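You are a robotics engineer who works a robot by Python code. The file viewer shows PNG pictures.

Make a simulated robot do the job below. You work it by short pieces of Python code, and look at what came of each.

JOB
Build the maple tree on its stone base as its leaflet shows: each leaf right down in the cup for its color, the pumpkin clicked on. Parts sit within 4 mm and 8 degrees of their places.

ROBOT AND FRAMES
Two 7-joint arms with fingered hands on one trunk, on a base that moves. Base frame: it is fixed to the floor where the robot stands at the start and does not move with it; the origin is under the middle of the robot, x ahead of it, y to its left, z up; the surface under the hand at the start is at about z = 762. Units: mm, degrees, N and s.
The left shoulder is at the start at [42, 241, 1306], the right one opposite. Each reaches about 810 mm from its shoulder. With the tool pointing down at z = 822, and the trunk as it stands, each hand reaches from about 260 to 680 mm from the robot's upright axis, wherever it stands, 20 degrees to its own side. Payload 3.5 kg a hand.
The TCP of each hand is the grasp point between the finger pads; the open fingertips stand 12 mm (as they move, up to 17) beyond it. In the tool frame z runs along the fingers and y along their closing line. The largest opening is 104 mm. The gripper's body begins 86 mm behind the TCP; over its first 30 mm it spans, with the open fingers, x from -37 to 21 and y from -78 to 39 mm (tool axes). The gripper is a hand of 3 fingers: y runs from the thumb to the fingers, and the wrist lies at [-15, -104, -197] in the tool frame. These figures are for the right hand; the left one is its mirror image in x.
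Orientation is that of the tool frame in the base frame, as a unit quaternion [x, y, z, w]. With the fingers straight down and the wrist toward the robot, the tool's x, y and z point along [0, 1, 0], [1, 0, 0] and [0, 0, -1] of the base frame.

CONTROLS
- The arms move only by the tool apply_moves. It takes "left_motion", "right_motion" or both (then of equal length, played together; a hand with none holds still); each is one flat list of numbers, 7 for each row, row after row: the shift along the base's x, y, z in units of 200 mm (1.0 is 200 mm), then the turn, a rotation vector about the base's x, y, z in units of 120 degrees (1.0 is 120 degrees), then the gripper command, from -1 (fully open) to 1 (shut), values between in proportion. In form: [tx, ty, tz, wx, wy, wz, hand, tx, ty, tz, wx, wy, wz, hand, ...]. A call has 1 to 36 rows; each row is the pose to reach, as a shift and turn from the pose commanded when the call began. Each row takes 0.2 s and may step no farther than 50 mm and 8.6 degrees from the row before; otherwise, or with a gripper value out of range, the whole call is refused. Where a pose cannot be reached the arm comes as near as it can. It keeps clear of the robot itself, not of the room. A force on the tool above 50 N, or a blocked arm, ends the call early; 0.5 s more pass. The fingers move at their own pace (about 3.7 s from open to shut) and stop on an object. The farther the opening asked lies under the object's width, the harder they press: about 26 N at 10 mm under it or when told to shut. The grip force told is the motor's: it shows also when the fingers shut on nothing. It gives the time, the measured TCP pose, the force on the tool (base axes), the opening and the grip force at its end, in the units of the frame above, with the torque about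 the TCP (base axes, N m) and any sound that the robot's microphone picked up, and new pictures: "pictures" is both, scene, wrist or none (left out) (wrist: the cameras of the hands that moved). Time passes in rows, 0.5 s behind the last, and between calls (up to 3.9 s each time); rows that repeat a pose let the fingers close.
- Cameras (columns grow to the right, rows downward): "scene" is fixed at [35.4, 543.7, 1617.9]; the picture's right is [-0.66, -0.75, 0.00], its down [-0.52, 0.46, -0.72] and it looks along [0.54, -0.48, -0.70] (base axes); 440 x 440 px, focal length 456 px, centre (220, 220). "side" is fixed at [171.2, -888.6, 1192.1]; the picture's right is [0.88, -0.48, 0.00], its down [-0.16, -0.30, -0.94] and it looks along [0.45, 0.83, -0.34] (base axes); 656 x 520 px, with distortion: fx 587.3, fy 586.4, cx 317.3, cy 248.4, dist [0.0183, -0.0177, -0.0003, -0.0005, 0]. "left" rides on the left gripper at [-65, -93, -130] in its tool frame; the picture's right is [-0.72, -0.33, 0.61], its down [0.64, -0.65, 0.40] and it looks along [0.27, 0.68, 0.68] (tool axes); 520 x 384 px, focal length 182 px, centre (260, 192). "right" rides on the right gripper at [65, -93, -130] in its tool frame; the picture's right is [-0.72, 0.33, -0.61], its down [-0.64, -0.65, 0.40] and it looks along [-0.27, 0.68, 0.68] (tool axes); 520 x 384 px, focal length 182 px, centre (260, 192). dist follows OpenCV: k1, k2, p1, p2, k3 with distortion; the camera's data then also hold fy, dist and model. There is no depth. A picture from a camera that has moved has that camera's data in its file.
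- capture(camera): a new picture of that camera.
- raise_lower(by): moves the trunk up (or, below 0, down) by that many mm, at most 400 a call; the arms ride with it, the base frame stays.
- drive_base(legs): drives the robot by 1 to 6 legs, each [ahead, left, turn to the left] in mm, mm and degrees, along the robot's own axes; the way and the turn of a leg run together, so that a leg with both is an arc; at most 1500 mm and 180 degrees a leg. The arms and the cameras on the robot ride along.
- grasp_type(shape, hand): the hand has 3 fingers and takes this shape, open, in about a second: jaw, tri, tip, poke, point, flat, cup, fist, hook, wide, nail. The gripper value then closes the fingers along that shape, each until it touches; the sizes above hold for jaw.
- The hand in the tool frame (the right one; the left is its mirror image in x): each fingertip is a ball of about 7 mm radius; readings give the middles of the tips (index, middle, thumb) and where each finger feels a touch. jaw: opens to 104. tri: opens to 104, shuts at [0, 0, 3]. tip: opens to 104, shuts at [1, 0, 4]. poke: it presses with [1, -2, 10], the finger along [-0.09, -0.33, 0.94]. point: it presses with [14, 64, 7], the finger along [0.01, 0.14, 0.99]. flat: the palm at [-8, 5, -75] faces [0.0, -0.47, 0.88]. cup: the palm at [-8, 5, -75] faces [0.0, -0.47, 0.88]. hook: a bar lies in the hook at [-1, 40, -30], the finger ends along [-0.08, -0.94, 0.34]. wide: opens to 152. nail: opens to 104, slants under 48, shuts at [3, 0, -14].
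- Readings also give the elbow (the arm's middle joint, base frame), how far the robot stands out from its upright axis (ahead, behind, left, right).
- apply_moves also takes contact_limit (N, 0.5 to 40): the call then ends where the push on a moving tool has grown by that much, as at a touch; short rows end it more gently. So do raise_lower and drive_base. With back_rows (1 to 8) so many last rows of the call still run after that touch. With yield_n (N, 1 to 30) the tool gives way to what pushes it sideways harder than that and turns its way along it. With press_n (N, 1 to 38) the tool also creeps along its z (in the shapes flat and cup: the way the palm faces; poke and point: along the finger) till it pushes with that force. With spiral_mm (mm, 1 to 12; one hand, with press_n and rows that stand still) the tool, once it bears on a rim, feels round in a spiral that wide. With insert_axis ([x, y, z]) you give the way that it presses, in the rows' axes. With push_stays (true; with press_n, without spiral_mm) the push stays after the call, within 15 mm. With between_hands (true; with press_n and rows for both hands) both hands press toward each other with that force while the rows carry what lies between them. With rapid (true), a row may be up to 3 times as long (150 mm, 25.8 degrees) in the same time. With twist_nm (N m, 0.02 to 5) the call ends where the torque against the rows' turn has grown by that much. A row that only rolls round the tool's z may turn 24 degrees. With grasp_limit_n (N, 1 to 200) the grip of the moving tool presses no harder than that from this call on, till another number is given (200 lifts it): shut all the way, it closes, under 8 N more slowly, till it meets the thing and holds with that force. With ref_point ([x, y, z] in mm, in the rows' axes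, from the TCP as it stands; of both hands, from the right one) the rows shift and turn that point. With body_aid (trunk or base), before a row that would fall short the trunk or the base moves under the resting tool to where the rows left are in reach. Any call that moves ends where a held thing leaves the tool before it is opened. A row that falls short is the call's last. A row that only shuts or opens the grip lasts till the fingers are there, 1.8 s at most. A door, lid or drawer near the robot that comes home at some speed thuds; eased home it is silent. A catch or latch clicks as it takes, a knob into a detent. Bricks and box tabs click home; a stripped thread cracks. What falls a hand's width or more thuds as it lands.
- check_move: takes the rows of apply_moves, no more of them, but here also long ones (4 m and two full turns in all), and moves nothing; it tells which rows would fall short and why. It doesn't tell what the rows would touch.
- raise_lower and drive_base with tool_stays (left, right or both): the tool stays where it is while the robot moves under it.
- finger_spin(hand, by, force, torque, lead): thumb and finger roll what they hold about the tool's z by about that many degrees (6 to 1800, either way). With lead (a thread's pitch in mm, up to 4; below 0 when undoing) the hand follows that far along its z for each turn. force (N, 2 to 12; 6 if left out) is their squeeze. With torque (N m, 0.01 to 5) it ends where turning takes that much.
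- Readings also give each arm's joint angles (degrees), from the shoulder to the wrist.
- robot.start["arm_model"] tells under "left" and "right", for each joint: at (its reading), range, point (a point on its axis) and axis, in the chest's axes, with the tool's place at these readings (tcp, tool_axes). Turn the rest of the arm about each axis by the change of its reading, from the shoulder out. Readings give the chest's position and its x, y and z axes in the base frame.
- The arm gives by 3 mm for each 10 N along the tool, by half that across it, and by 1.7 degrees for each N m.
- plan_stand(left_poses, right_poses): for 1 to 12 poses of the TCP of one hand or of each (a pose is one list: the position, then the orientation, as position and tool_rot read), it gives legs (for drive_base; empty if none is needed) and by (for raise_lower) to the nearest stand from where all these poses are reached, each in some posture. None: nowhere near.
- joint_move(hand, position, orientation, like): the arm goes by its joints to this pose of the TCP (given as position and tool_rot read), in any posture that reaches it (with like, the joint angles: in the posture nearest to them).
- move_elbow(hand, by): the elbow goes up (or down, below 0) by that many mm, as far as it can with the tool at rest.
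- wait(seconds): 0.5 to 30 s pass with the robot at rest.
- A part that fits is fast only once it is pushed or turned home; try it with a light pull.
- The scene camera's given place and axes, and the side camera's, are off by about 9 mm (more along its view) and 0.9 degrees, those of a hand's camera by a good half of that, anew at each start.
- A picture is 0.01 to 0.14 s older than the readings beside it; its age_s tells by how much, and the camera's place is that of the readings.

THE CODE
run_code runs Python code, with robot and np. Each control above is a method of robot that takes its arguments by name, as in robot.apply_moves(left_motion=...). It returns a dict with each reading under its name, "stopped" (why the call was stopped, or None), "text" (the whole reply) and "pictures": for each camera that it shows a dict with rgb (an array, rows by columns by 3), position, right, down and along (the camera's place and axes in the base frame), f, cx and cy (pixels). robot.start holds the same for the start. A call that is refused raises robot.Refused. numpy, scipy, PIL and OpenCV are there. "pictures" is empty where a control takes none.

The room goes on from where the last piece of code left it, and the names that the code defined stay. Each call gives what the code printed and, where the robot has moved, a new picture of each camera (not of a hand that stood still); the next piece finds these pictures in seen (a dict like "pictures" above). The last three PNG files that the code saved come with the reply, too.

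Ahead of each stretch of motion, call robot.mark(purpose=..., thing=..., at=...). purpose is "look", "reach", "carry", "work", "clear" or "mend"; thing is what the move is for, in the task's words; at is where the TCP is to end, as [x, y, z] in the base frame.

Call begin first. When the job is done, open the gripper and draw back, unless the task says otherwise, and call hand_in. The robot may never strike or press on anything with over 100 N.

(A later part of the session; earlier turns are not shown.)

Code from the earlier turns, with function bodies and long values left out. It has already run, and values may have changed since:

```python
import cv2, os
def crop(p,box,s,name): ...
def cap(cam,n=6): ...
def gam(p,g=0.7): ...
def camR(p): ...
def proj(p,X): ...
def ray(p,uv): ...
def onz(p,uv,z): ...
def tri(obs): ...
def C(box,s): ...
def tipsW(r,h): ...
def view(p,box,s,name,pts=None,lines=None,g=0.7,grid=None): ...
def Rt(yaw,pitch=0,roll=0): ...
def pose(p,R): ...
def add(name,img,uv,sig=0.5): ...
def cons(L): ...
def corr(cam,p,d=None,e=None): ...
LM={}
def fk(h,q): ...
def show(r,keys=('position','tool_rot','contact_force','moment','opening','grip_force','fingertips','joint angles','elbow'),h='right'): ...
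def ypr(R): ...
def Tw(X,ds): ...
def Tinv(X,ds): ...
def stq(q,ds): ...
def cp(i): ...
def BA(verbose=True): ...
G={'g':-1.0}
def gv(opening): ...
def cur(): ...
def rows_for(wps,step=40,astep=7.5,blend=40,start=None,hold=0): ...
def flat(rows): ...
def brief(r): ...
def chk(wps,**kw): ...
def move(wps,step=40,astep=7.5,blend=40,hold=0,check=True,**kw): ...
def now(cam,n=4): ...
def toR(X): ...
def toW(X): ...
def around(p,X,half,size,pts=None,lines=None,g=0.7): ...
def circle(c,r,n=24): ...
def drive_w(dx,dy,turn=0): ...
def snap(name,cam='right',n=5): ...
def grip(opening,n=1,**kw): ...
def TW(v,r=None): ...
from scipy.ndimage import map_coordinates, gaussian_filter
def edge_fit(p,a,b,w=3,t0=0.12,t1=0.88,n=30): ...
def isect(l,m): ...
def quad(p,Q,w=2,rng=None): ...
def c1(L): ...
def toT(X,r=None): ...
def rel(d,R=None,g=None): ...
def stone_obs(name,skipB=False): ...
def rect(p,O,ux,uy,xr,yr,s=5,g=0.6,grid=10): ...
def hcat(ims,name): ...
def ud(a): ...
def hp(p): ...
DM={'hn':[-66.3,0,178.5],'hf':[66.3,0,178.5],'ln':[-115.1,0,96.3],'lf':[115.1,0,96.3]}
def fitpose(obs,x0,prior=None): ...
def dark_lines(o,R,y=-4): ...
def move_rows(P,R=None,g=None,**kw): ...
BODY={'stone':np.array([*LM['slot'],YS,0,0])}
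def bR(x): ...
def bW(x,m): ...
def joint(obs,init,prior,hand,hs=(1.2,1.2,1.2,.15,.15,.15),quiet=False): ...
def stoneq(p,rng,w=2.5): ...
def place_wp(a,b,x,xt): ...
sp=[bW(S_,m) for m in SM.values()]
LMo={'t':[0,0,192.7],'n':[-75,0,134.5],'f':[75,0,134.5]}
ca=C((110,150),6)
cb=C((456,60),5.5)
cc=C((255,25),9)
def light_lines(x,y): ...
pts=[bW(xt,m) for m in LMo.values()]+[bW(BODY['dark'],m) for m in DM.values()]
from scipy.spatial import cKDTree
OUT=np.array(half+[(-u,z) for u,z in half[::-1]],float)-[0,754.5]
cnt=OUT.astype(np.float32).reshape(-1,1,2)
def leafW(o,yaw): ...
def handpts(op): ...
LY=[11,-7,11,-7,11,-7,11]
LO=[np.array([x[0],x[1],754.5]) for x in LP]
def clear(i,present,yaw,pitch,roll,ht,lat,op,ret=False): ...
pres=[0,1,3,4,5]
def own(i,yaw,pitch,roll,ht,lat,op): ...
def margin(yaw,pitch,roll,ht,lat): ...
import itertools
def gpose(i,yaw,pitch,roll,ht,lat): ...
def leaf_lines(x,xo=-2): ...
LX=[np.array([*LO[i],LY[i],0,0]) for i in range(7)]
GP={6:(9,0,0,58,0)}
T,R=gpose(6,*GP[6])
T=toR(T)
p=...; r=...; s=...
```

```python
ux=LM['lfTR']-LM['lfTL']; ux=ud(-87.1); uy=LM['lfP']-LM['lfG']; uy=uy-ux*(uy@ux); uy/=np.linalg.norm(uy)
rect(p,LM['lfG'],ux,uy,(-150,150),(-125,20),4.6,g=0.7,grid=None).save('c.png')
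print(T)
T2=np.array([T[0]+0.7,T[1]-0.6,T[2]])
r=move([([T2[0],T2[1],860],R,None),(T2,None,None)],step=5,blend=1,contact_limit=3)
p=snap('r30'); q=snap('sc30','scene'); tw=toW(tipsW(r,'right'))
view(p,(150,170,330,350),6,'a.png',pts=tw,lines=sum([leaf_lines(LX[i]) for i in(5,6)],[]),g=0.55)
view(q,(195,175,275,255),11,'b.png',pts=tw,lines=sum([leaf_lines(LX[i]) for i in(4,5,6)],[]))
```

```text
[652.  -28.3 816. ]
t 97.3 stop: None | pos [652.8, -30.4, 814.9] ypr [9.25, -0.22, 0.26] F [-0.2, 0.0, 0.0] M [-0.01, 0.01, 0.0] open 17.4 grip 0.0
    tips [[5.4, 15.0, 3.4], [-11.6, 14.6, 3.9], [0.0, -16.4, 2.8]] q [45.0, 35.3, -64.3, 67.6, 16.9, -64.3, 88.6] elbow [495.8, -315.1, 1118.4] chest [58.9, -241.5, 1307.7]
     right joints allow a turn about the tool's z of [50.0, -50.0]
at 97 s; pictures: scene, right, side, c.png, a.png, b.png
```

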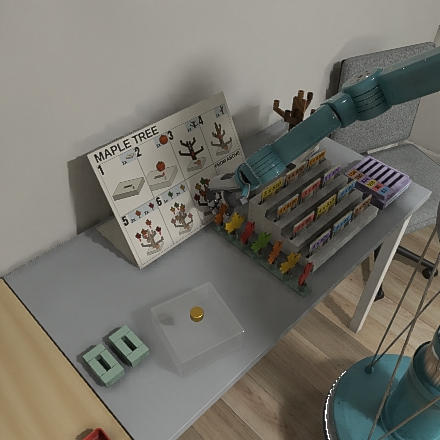

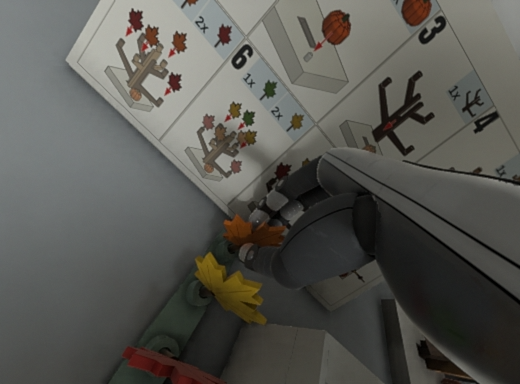

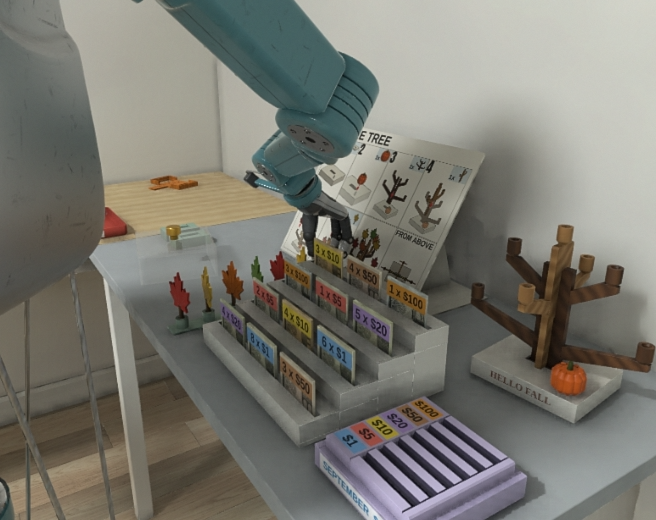

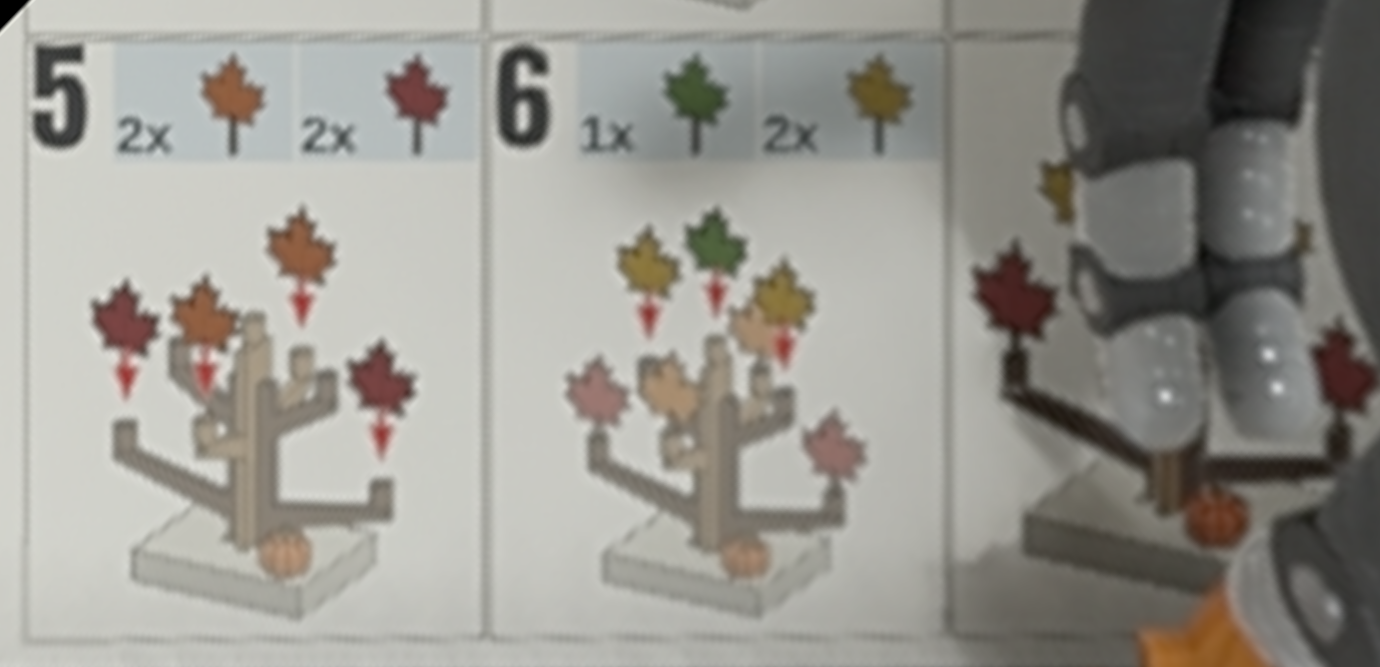

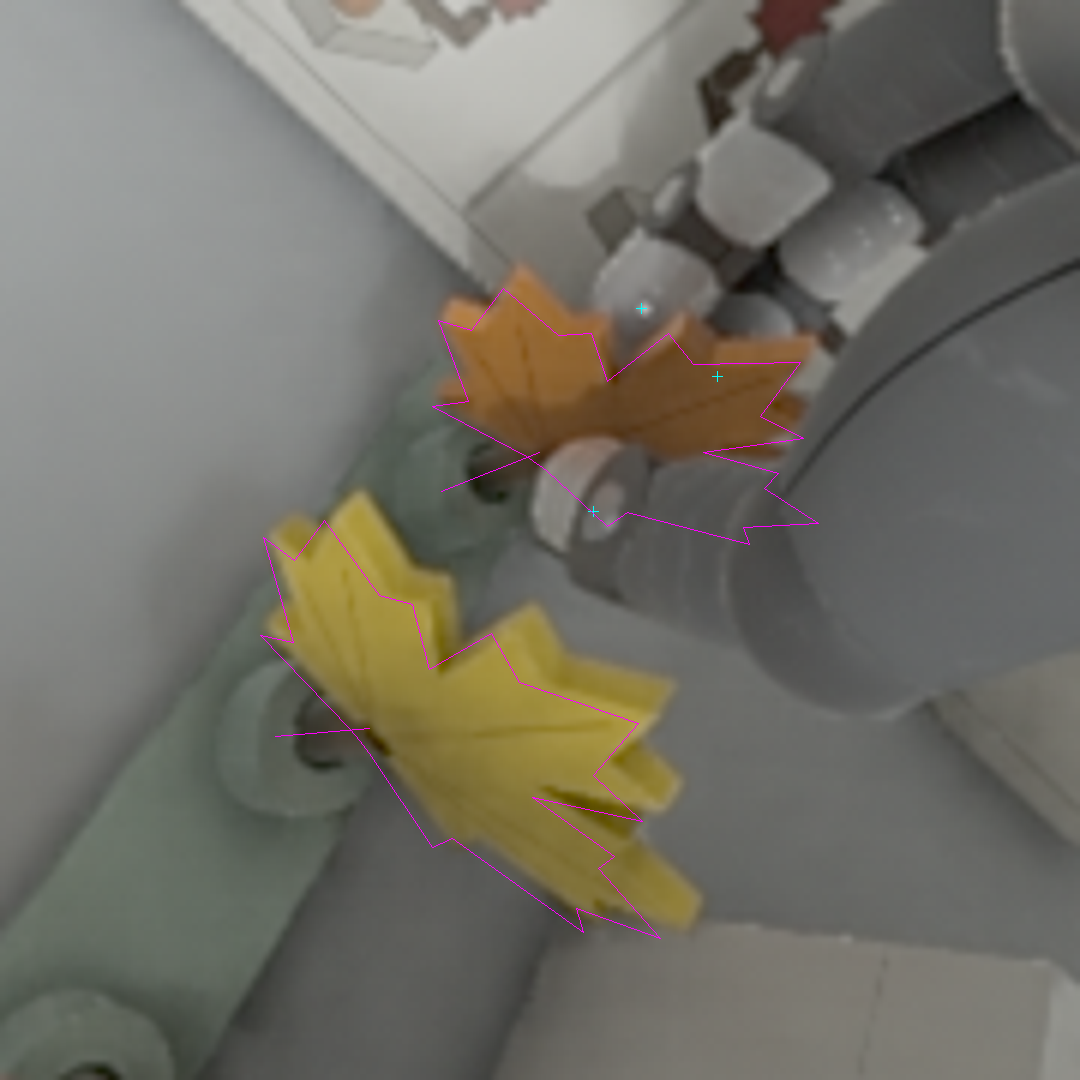

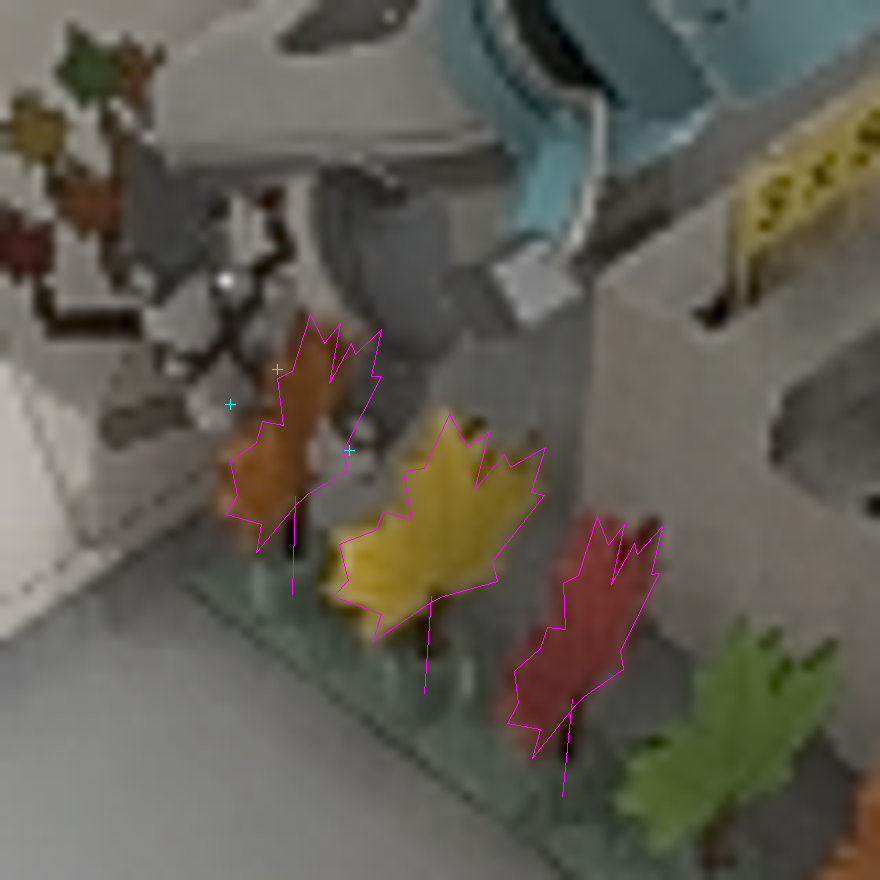

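```python
r=grip(0,n=2,grasp_limit_n=8)
p=snap('r31'); q=snap('sc31','scene'); tw=toW(tipsW(r,'right'))
view(p,(190,190,310,300),9,'a.png',pts=tw,lines=sum([leaf_lines(LX[i]) for i in(6,)],[]),g=0.55)
view(q,(195,175,275,255),11,'b.png',pts=tw,lines=sum([leaf_lines(LX[i]) for i in(6,)],[]))
```

```text
t 98.7 stop: None | pos [652.9, -30.4, 815.1] ypr [9.25, -0.22, 0.26] F [0.1, -0.1, 0.1] M [-0.01, -0.02, -0.03] open 0.0 grip 7.8
    tips [[7.0, 5.9, 3.3], [-11.8, 6.0, 3.6], [-0.3, -8.5, 3.1]] q [45.0, 35.3, -64.3, 67.6, 16.9, -64.4, 88.6] elbow [495.8, -315.1, 1118.4] chest [58.9, -241.4, 1307.7]
     left_mean force [0.29, 0.15, -0.13]
     right_mean force [-0.11, -0.13, 0.26]
     right_touch [[7.2, 1.3, 3.9], [-10.4, 1.1, 4.0], [-0.6, -3.0, 3.5]]
     right joints allow a turn about the tool's z of [50.0, -50.0]
at 99 s; pictures: scene, right, side, a.png, b.png
```

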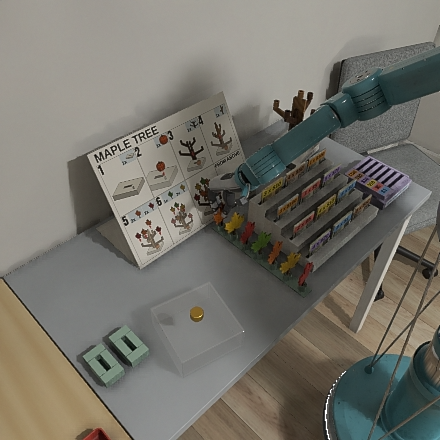

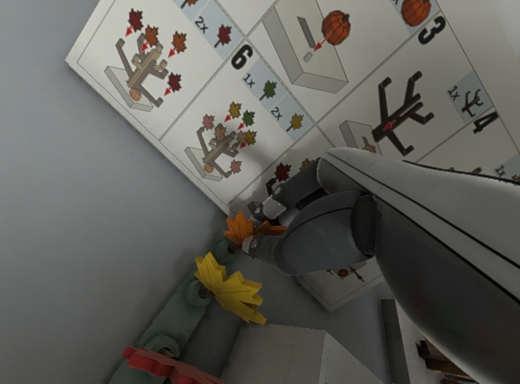

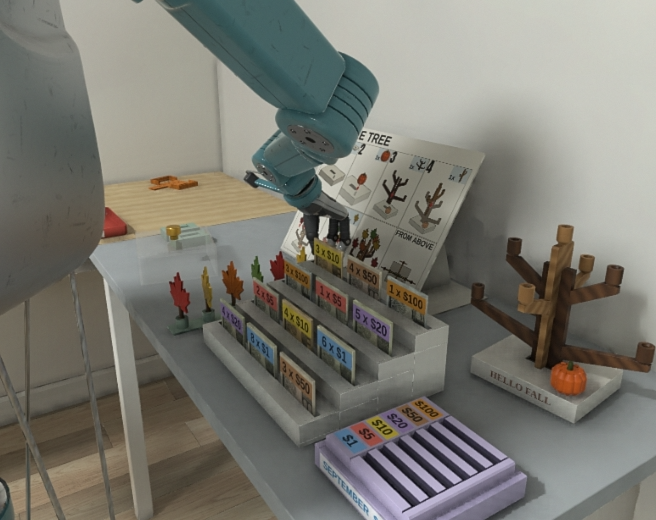

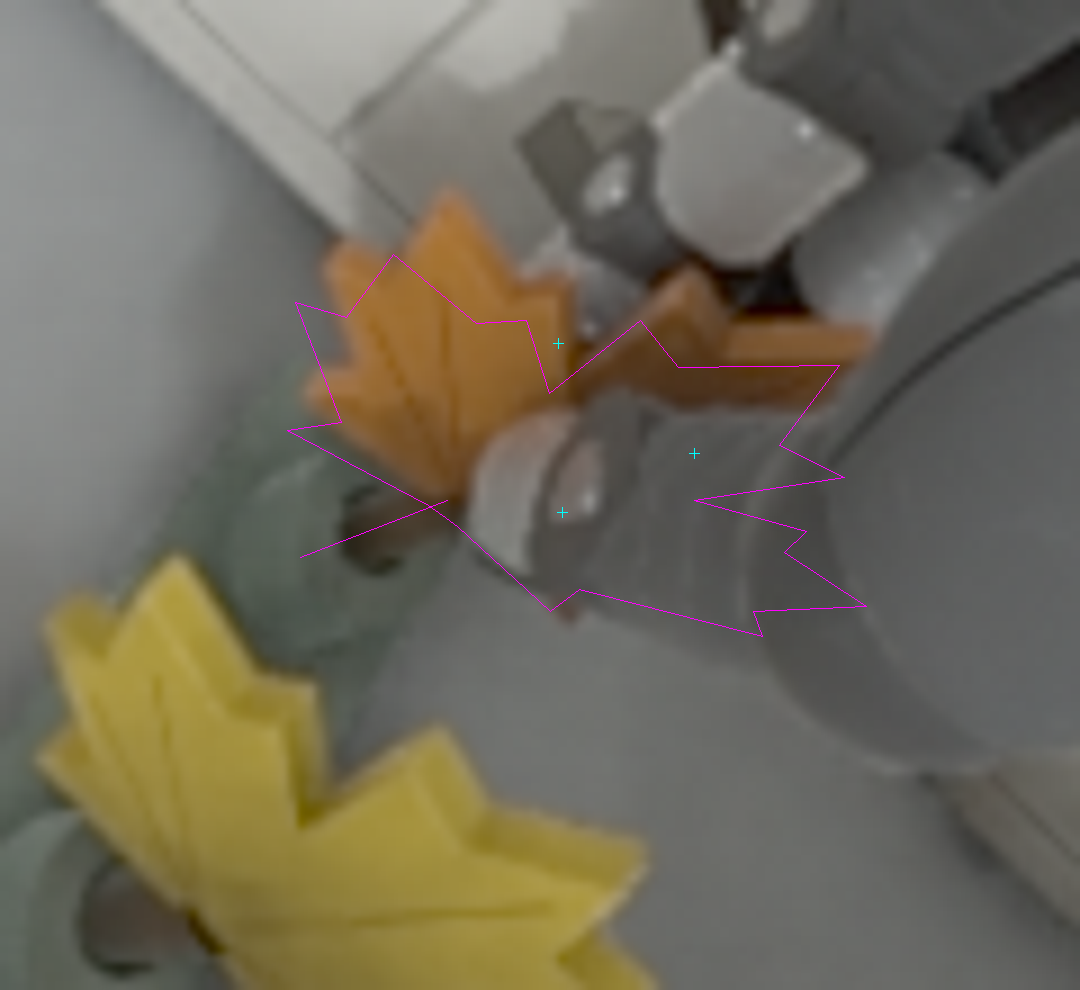

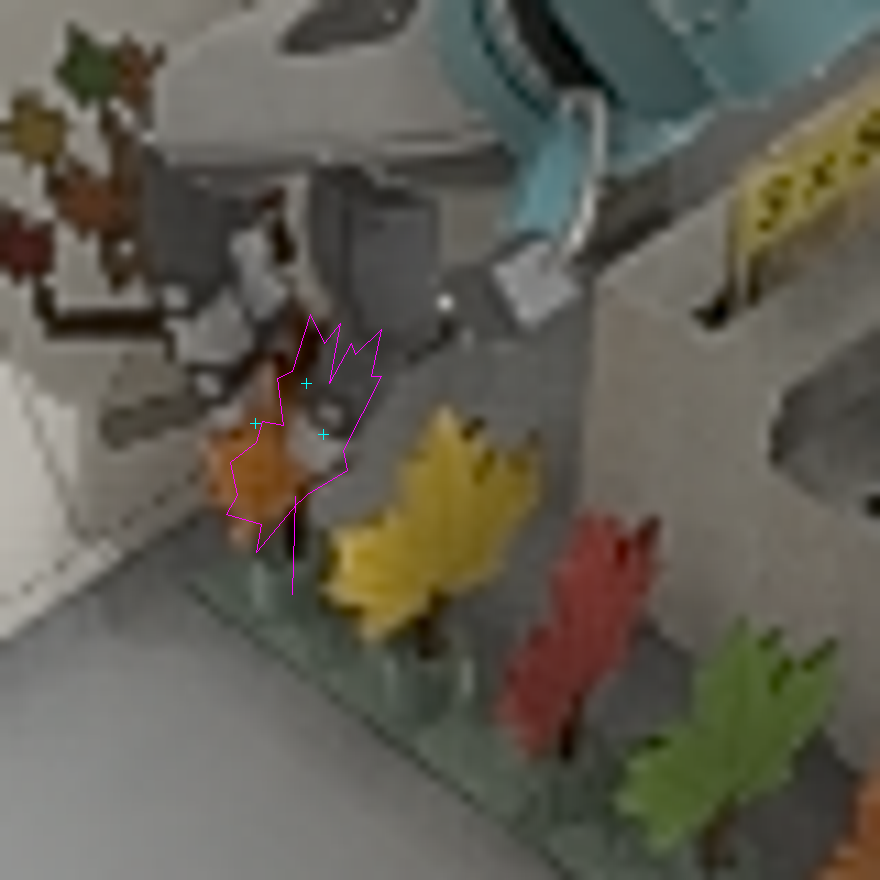

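```python
BODY['light']=np.array([765.1,-430.4,777.5,-169.0,0,0]); BODY['dark']=np.array([765.2,-430.4,757.8,-79.0,0,0])
CUP={'far':bW(BODY['light'],LMo['n']),'near':bW(BODY['light'],LMo['f']),'top':bW(BODY['light'],LMo['t']),'hl':bW(BODY['dark'],DM['hn']),'hr':bW(BODY['dark'],DM['hf']),'ll':bW(BODY['dark'],DM['ln']),'lr':bW(BODY['dark'],DM['lf'])}
print(CUP)
def lift_and(wps,first=(4,11,22),**kw):
    p0,R0=cur(); z1=first[-1]
    rows,path,g=rows_for(wps,start=(p0+[0,0,z1],R0),**kw)
    rows=[[0,0,z/200,0,0,0,G['g']] for z in first]+[[a_[0],a_[1],a_[2]+z1/200]+a_[3:] for a_ in rows]
    c=robot.check_move(right_motion=flat(rows)); assert c['text'].startswith('every'),c['text']
    r=robot.apply_moves(right_motion=flat(rows)); G['g']=g; brief(r); return r
def body_at(xold,a,b,a2,b2):
    Rd=b2*b.inv(); return np.array([*(a2+Rd.apply(xold[:3]-a)),*(Rd*bR(xold)).as_euler('ZYX',degrees=True)])
a,b=cur(); xt=np.array([*(CUP['far']+[0,0,20]),11.2,0,0]); T,R,_=place_wp(a,b,LX[6]-[0,0,0,3,0,0],xt); print(T,ypr(R))
robot.mark(purpose='carry',thing='orange leaf',at=[float(T[0]),float(T[1]),float(T[2]-38)])
r=lift_and([([a[0],a[1],930],None,None),([690,-150,1010],R,None),([815,-370,1045],None,None),([T[0],T[1],1035],None,None),(T,None,None)],step=40,blend=30)
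def look3(tag,xt,cup,hb=(170,170,320,320),hs=8):
    global p,s,q,ca,cb,cc
    p=snap('r'+tag); s=snap('sd'+tag,'side'); q=snap('sc'+tag,'scene'); L=leaf_lines(xt); pts=list(CUP.values())
    view(p,hb,hs,'a.png',pts=pts,lines=L,g=0.55); ca=C(hb,hs)
    im,cb=around(s,CUP[cup]+[0,0,40],55,1100,pts=pts,lines=L); im.save('b.png')
    im,cc=around(q,CUP[cup]+[0,0,40],28,896,pts=pts,lines=L); im.save('c.png')
look3('32',xt,'far')
```

```text
{'far': array([ 838.7, -416.1,  912. ]), 'near': array([ 691.5, -444.7,  912. ]), 'top': array([ 765.1, -430.4,  970.2]), 'hl': array([ 752.5, -365.3,  936.3]), 'hr': array([ 777.9, -495.5,  936.3]), 'll': array([ 743.2, -317.4,  854.1]), 'lr': array([ 787.2, -543.4,  854.1])}
[ 840.3 -416.   992.6] [12.45, -0.22, 0.26]
t 102.9 stop: None | pos [841.5, -414.3, 991.0] ypr [12.34, 0.03, 0.32] F [-0.1, -0.3, -0.1] M [0.03, 0.0, 0.02] open 0.0 grip 8.2
    tips [[7.0, 5.9, 3.3], [-10.5, 4.9, 4.2], [0.7, -8.0, 2.2]] q [38.1, 95.5, -66.5, 73.0, 84.8, -26.8, 30.9] elbow [510.7, -545.6, 1314.6] chest [58.0, -240.7, 1307.6]
     right_touch [[6.5, 1.0, 4.5], [-11.1, -0.1, 4.0], [0.0, -2.5, 4.4]]
     right joints allow a turn about the tool's z of [100.0, 0.0]
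box (538, 172) s 10.0
box (250, 60) s 16.0
at 103 s; pictures: scene, right, side, a.png, b.png, c.png
```

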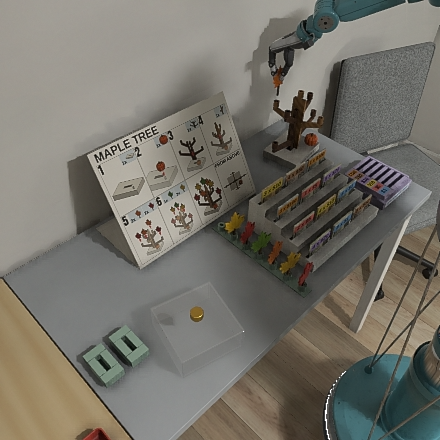

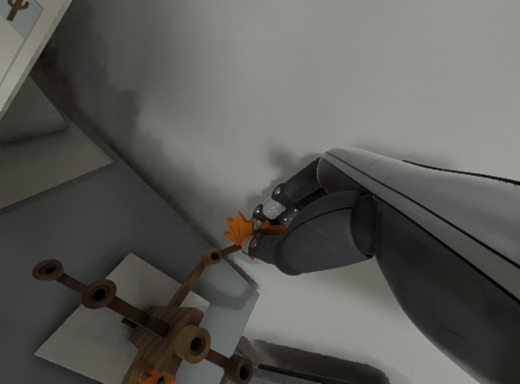

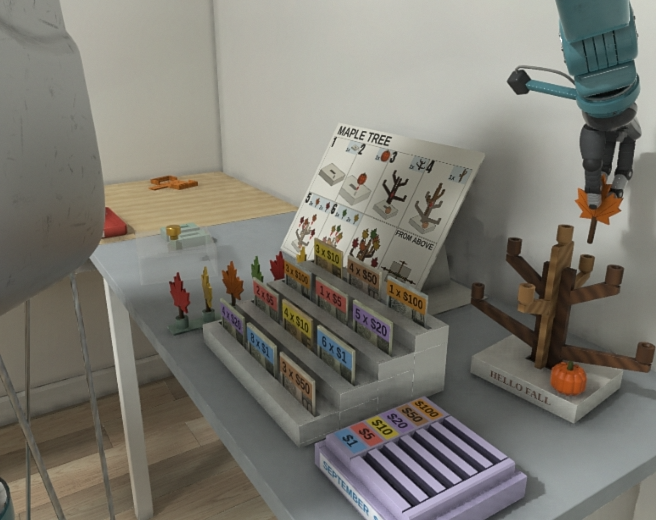

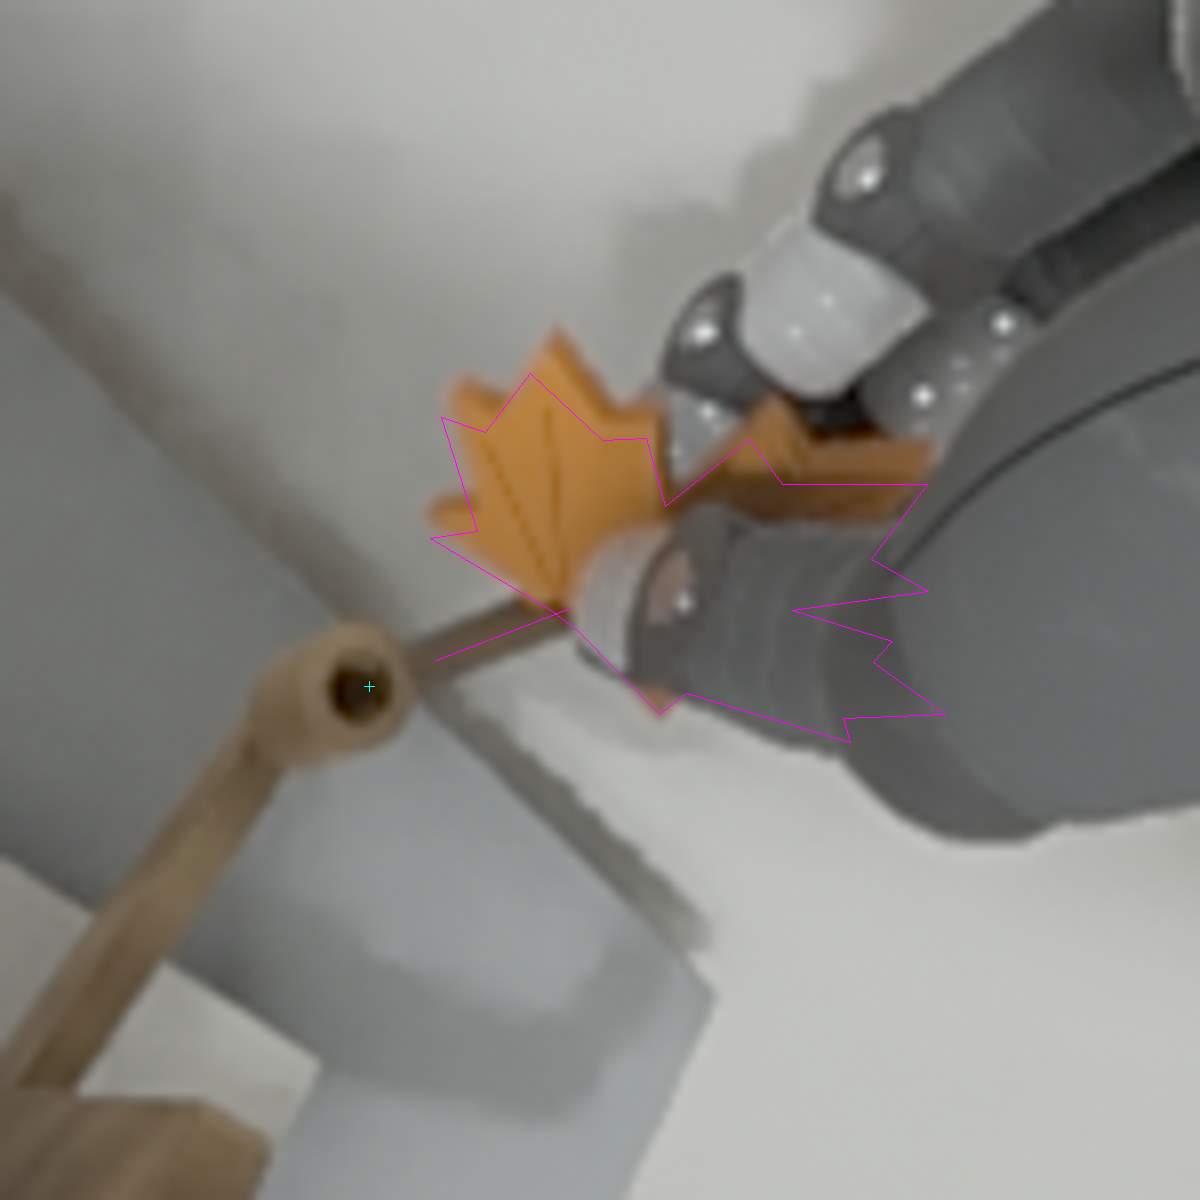

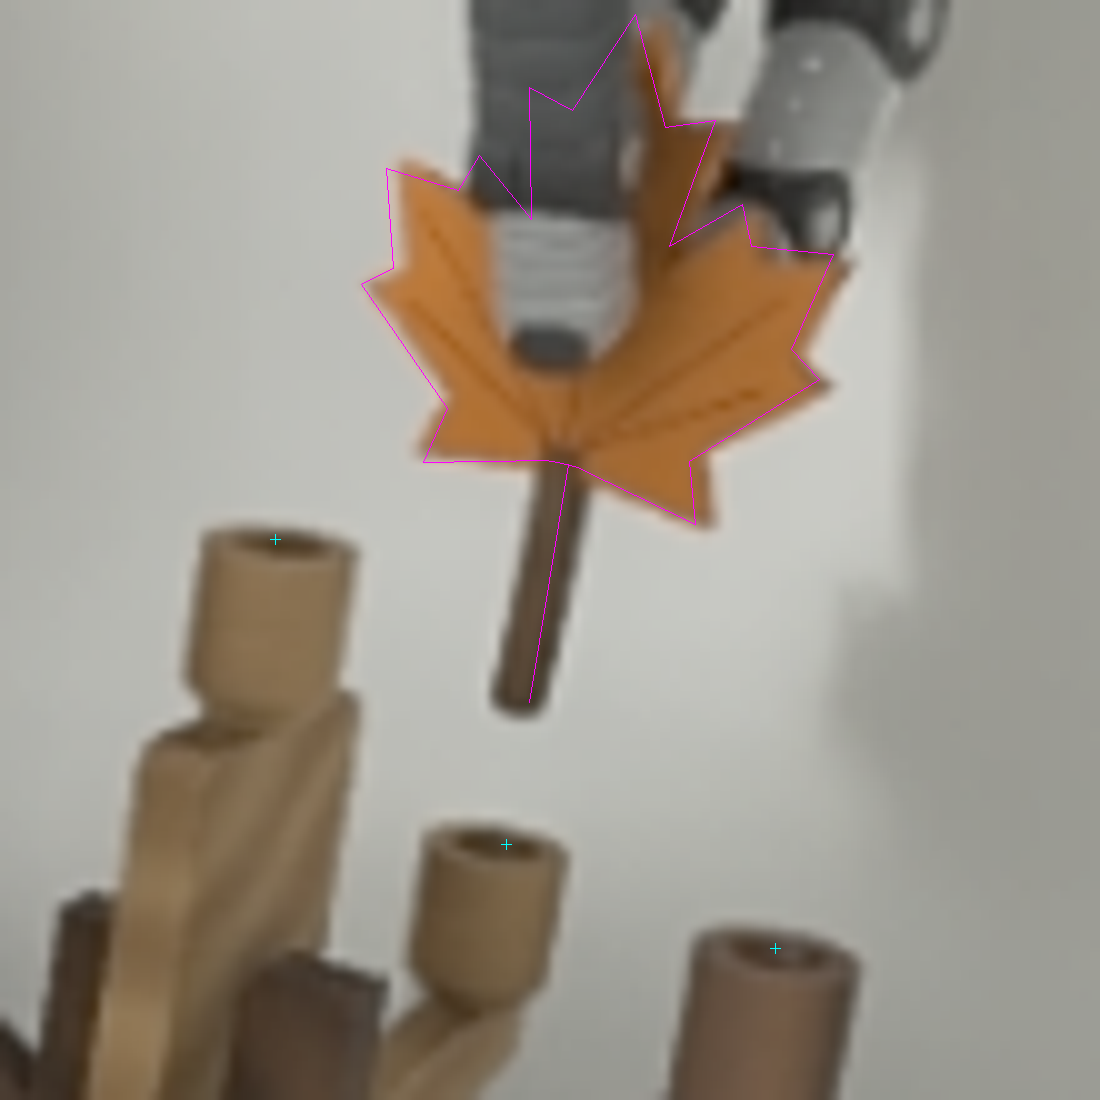

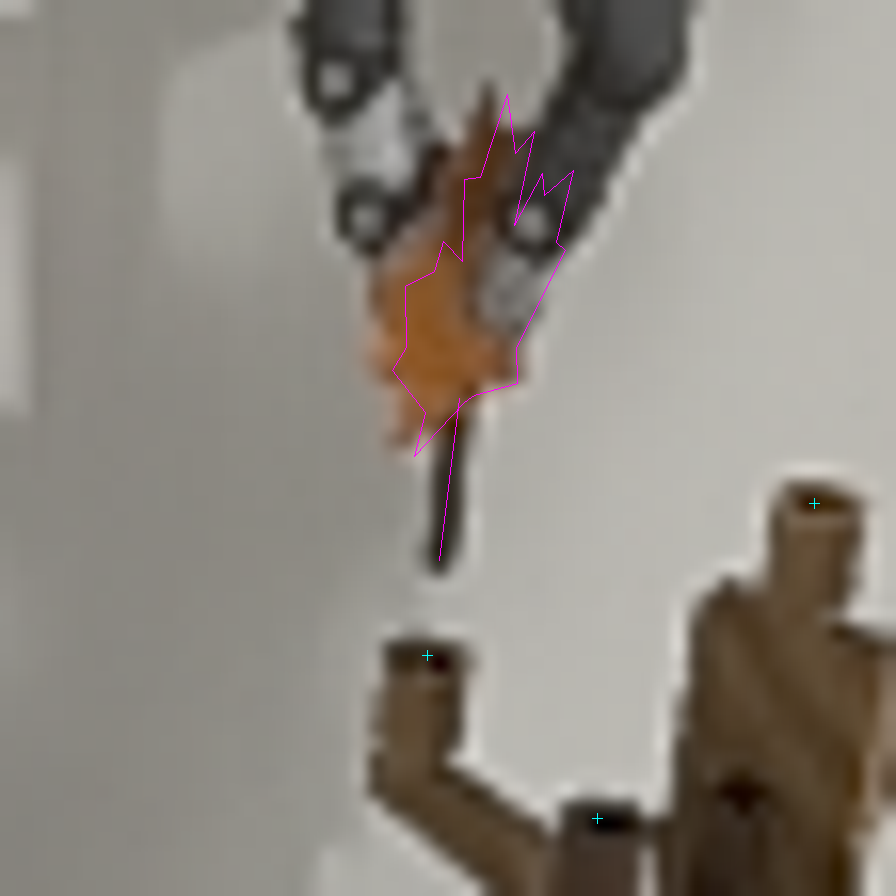

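```python
def cupfind(p,c,rng=5):
    g=gaussian_filter(np.log(p['f32'][:,:,0]+8),0.5); best=(-1e9,0,0)
    def ring(r): return proj(p,circle(c,r,32)[:-1])
    ri,ro,r2,r3=ring(4.2),ring(6.2),ring(8.2),ring(9.9)
    gb=gaussian_filter(np.log(p['f32'][:,:,2]+8),0.5)
    def sc_(d):
        f=lambda G_,R_:map_coordinates(G_,[R_[:,1]+d[1]-.5,R_[:,0]+d[0]-.5],order=1,mode='nearest')
        return np.minimum(np.abs(f(g,ro)-f(g,ri)),0.35).mean()+np.minimum(np.abs(f(gb,r3)-f(gb,r2)),0.35).mean()-1.5*np.concatenate([f(g,ro),f(g,ring7)]).std()
    ring7=ring(7.6)
    for step,R_ in((1,rng),(0.2,1)):
        c0=best[1:]
        for dx in np.arange(-R_,R_+.01,step):
            for dy in np.arange(-R_,R_+.01,step):
                v=sc_((c0[0]+dx,c0[1]+dy))
                if v>best[0]: best=(v,c0[0]+dx,c0[1]+dy)
    return proj(p,c)[0]+best[1:],best
CM={'far':('light',LMo['n']),'near':('light',LMo['f']),'top':('light',LMo['t']),'hl':('dark',DM['hn']),'hr':('dark',DM['hf']),'ll':('dark',DM['ln']),'lr':('dark',DM['lf'])}
def cupobs(p,keys):
    ob=[]
    for k in keys:
        uv,bs=cupfind(p,CUP[k]); print(k,np.round(bs,2).tolist(),end='; '); ob.append(('h',*CM[k],uv,.5))
    print(); return ob
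c9=C((456,205),6); s9=cp('sd29')
TREEOBS=[(s9,*CM[k],c9(*uv),.3) for k,uv in dict(top=(660,129),far=(789,309),near=(426,483),hl=(355,205),hr=(957,373),ll=(136,477),lr=(1143,843)).items()]
K={'lA':[29,67.5],'lB':[30,51.5],'lC':[18,29.5],'rA':[-29,67.5],'rB':[-30,51.5],'rC':[-18,29.5],'top':[0,93],'foot':[0,0],'neck':[0,33]}
def lo(cam,conv,d,sig=.5,xo=0): return [(cam,'leaf',[0 if k in('foot','neck') else xo,*K[k]],conv(*uv),sig*(0.6 if k=='foot' else 1)) for k,uv in d.items()]
obs=cupobs(p,['far','top','hl','ll','hr'])+TREEOBS+[(q,*CM['far'],cc(428,654),.4),(q,*CM['top'],cc(817,503),.4),(q,*CM['hl'],cc(598,818),.4)]
obs+=lo('h',ca,dict(lA=(549,345),lB=(446,393),lC=(421,521),rC=(660,718)),.8,-2.1)+lo('h',ca,dict(foot=(425,667)),1.5)
obs+=lo(s,cb,dict(lA=(401,160),lB=(370,284),lC=(419,450),rA=(850,262),rB=(828,385),rC=(712,529),top=(655,20),foot=(518,705)))+lo(q,cc,dict(foot=(438,566),top=(490,82)))
def fitleaf(obs,xt):
    global a,b
    out,h=joint(obs,dict(dark=BODY['dark'],light=BODY['light'],leaf=xt),dict(dark=[.4,.4,.4,.5,.3,.5],light=[.6,.6,.4,1.5,.5,.5],leaf=[10,10,10,10,10,10]),p,hs=(1.5,1.5,1.5,.2,.2,.2))
    BODY.update(out); a,b=hp(h)
    for k in CUP: CUP[k]=bW(BODY[CM[k][0]],CM[k][1])
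    print('hand',a,ypr(b)); return h
h=fitleaf(obs,xt); print(CUP)
view(h,(20,200,300,384),4.6,'a.png',lines=leaf_lines(BODY['leaf'])+[circle(c,9) for c in CUP.values()])
```

```text
far [0.37, -1.2, 0.6]; top [0.53, 1.2, 1.6]; hl [0.5, 1.6, 1.2]; ll [0.56, 0.6, 1.6]; hr [0.44, -0.4, -0.6]; 
res [0.5, -0.4, -0.3, -0.2, -0.7, -0.4, -0.0, -0.8, 1.4, 0.5, -0.2, -0.9, 0.7, -0.4, 0.1, 1.0, -0.6, -0.6, 0.9, 0.1, -0.3, 0.4, -0.2, 0.1, -0.2, 0.7, 0.2, 0.1, 0.0, 0.2, -1.1, 1.2, 0.5, 1.2, 1.2, 1.3, -1.4, -1.4, 0.0, -0.9, 0.8, 0.7, 1.1, -1.0, 2.2, 1.8, -0.8, -1.0, -0.2, -0.5, -3.0, -0.6, 0.9, -1.2, -0.2, 0.1, -0.5, 0.1, -1.5, 0.8]
hand d [-0.18, -0.6, -0.87, -0.03, -0.13, -0.11]
dark [765.19, -430.49, 757.44, -78.93, 0.06, -0.05] sd [0.34, 0.28, 0.2, 0.15, 0.09, 0.15]
light [764.44, -430.37, 777.43, -167.88, -0.06, -0.26] sd [0.43, 0.5, 0.21, 0.19, 0.14, 0.18]
leaf [838.2, -414.72, 931.35, 10.15, 2.76, 0.94] sd [0.51, 0.37, 0.24, 0.84, 0.6, 0.33]
hand [ 840.8 -414.   990. ] [12.24, 0.11, 0.52]
{'far': array([ 838. , -415.2,  911.9]), 'near': array([ 691.4, -446.7,  912. ]), 'top': array([ 764.8, -431.2,  970.1]), 'hl': array([ 752.6, -365.6,  936. ]), 'hr': array([ 778.1, -495.7,  935.9]), 'll': array([ 743.2, -317.6,  853.9]), 'lr': array([ 787.4, -543.5,  853.6])}
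at 103 s; pictures: a.png
```

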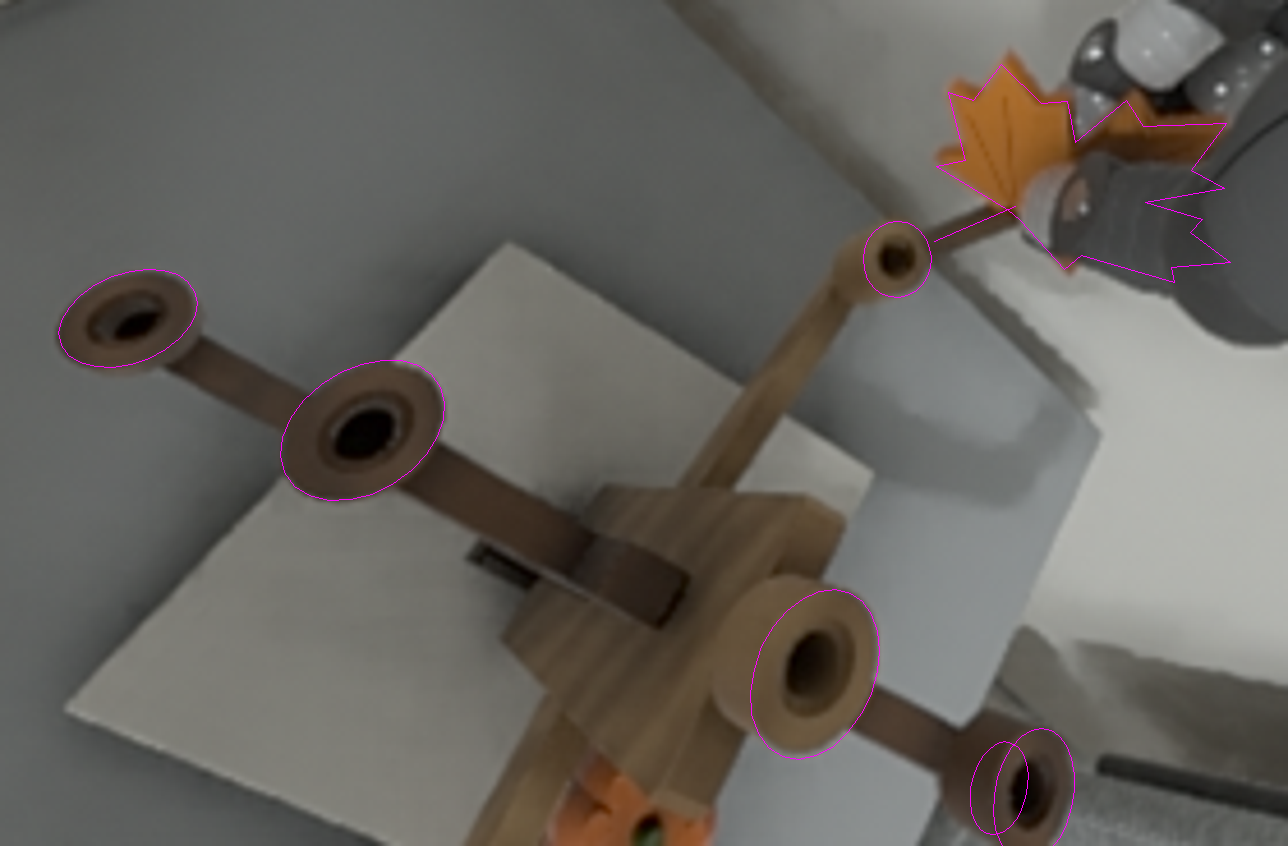

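```python
K.update(lA=[29.8,68.3],rA=[-29.8,68.3],lC=[19,29.5],rC=[-19,29.5])
for k_ in range(len(OUT)):
    if abs(OUT[k_,0])==29: OUT[k_]=[np.sign(OUT[k_,0])*29.8,68.3]
    if abs(OUT[k_,0])==18: OUT[k_,0]=np.sign(OUT[k_,0])*19
YL=11.3
xt=np.array([*(CUP['far']+[0,0,2]),YL,0,0])
r=move([place_wp(a,b,BODY['leaf'],xt)],step=7,blend=1)
look3('33',xt,'far',(190,200,290,300),10)
```

```text
t 104.0 stop: None | pos [837.7, -415.2, 974.7] ypr [13.5, 2.56, -0.47] F [0.1, 0.3, 0.4] M [0.0, 0.03, 0.04] open 0.0 grip 8.2
    tips [[7.0, 5.9, 3.3], [-10.5, 4.9, 4.2], [0.7, -8.0, 2.2]] q [36.0, 95.5, -69.0, 75.0, 76.2, -20.8, 39.8] elbow [508.9, -544.9, 1311.7] chest [57.8, -240.8, 1307.6]
     right_touch [[6.7, 1.4, 4.1], [-10.4, 0.3, 3.2], [-0.8, -2.6, 3.7]]
     right joints allow a turn about the tool's z of [110.0, 0.0]
box (537, 172) s 10.0
box (250, 61) s 16.0
at 104 s; pictures: scene, right, side, a.png, b.png, c.png
```

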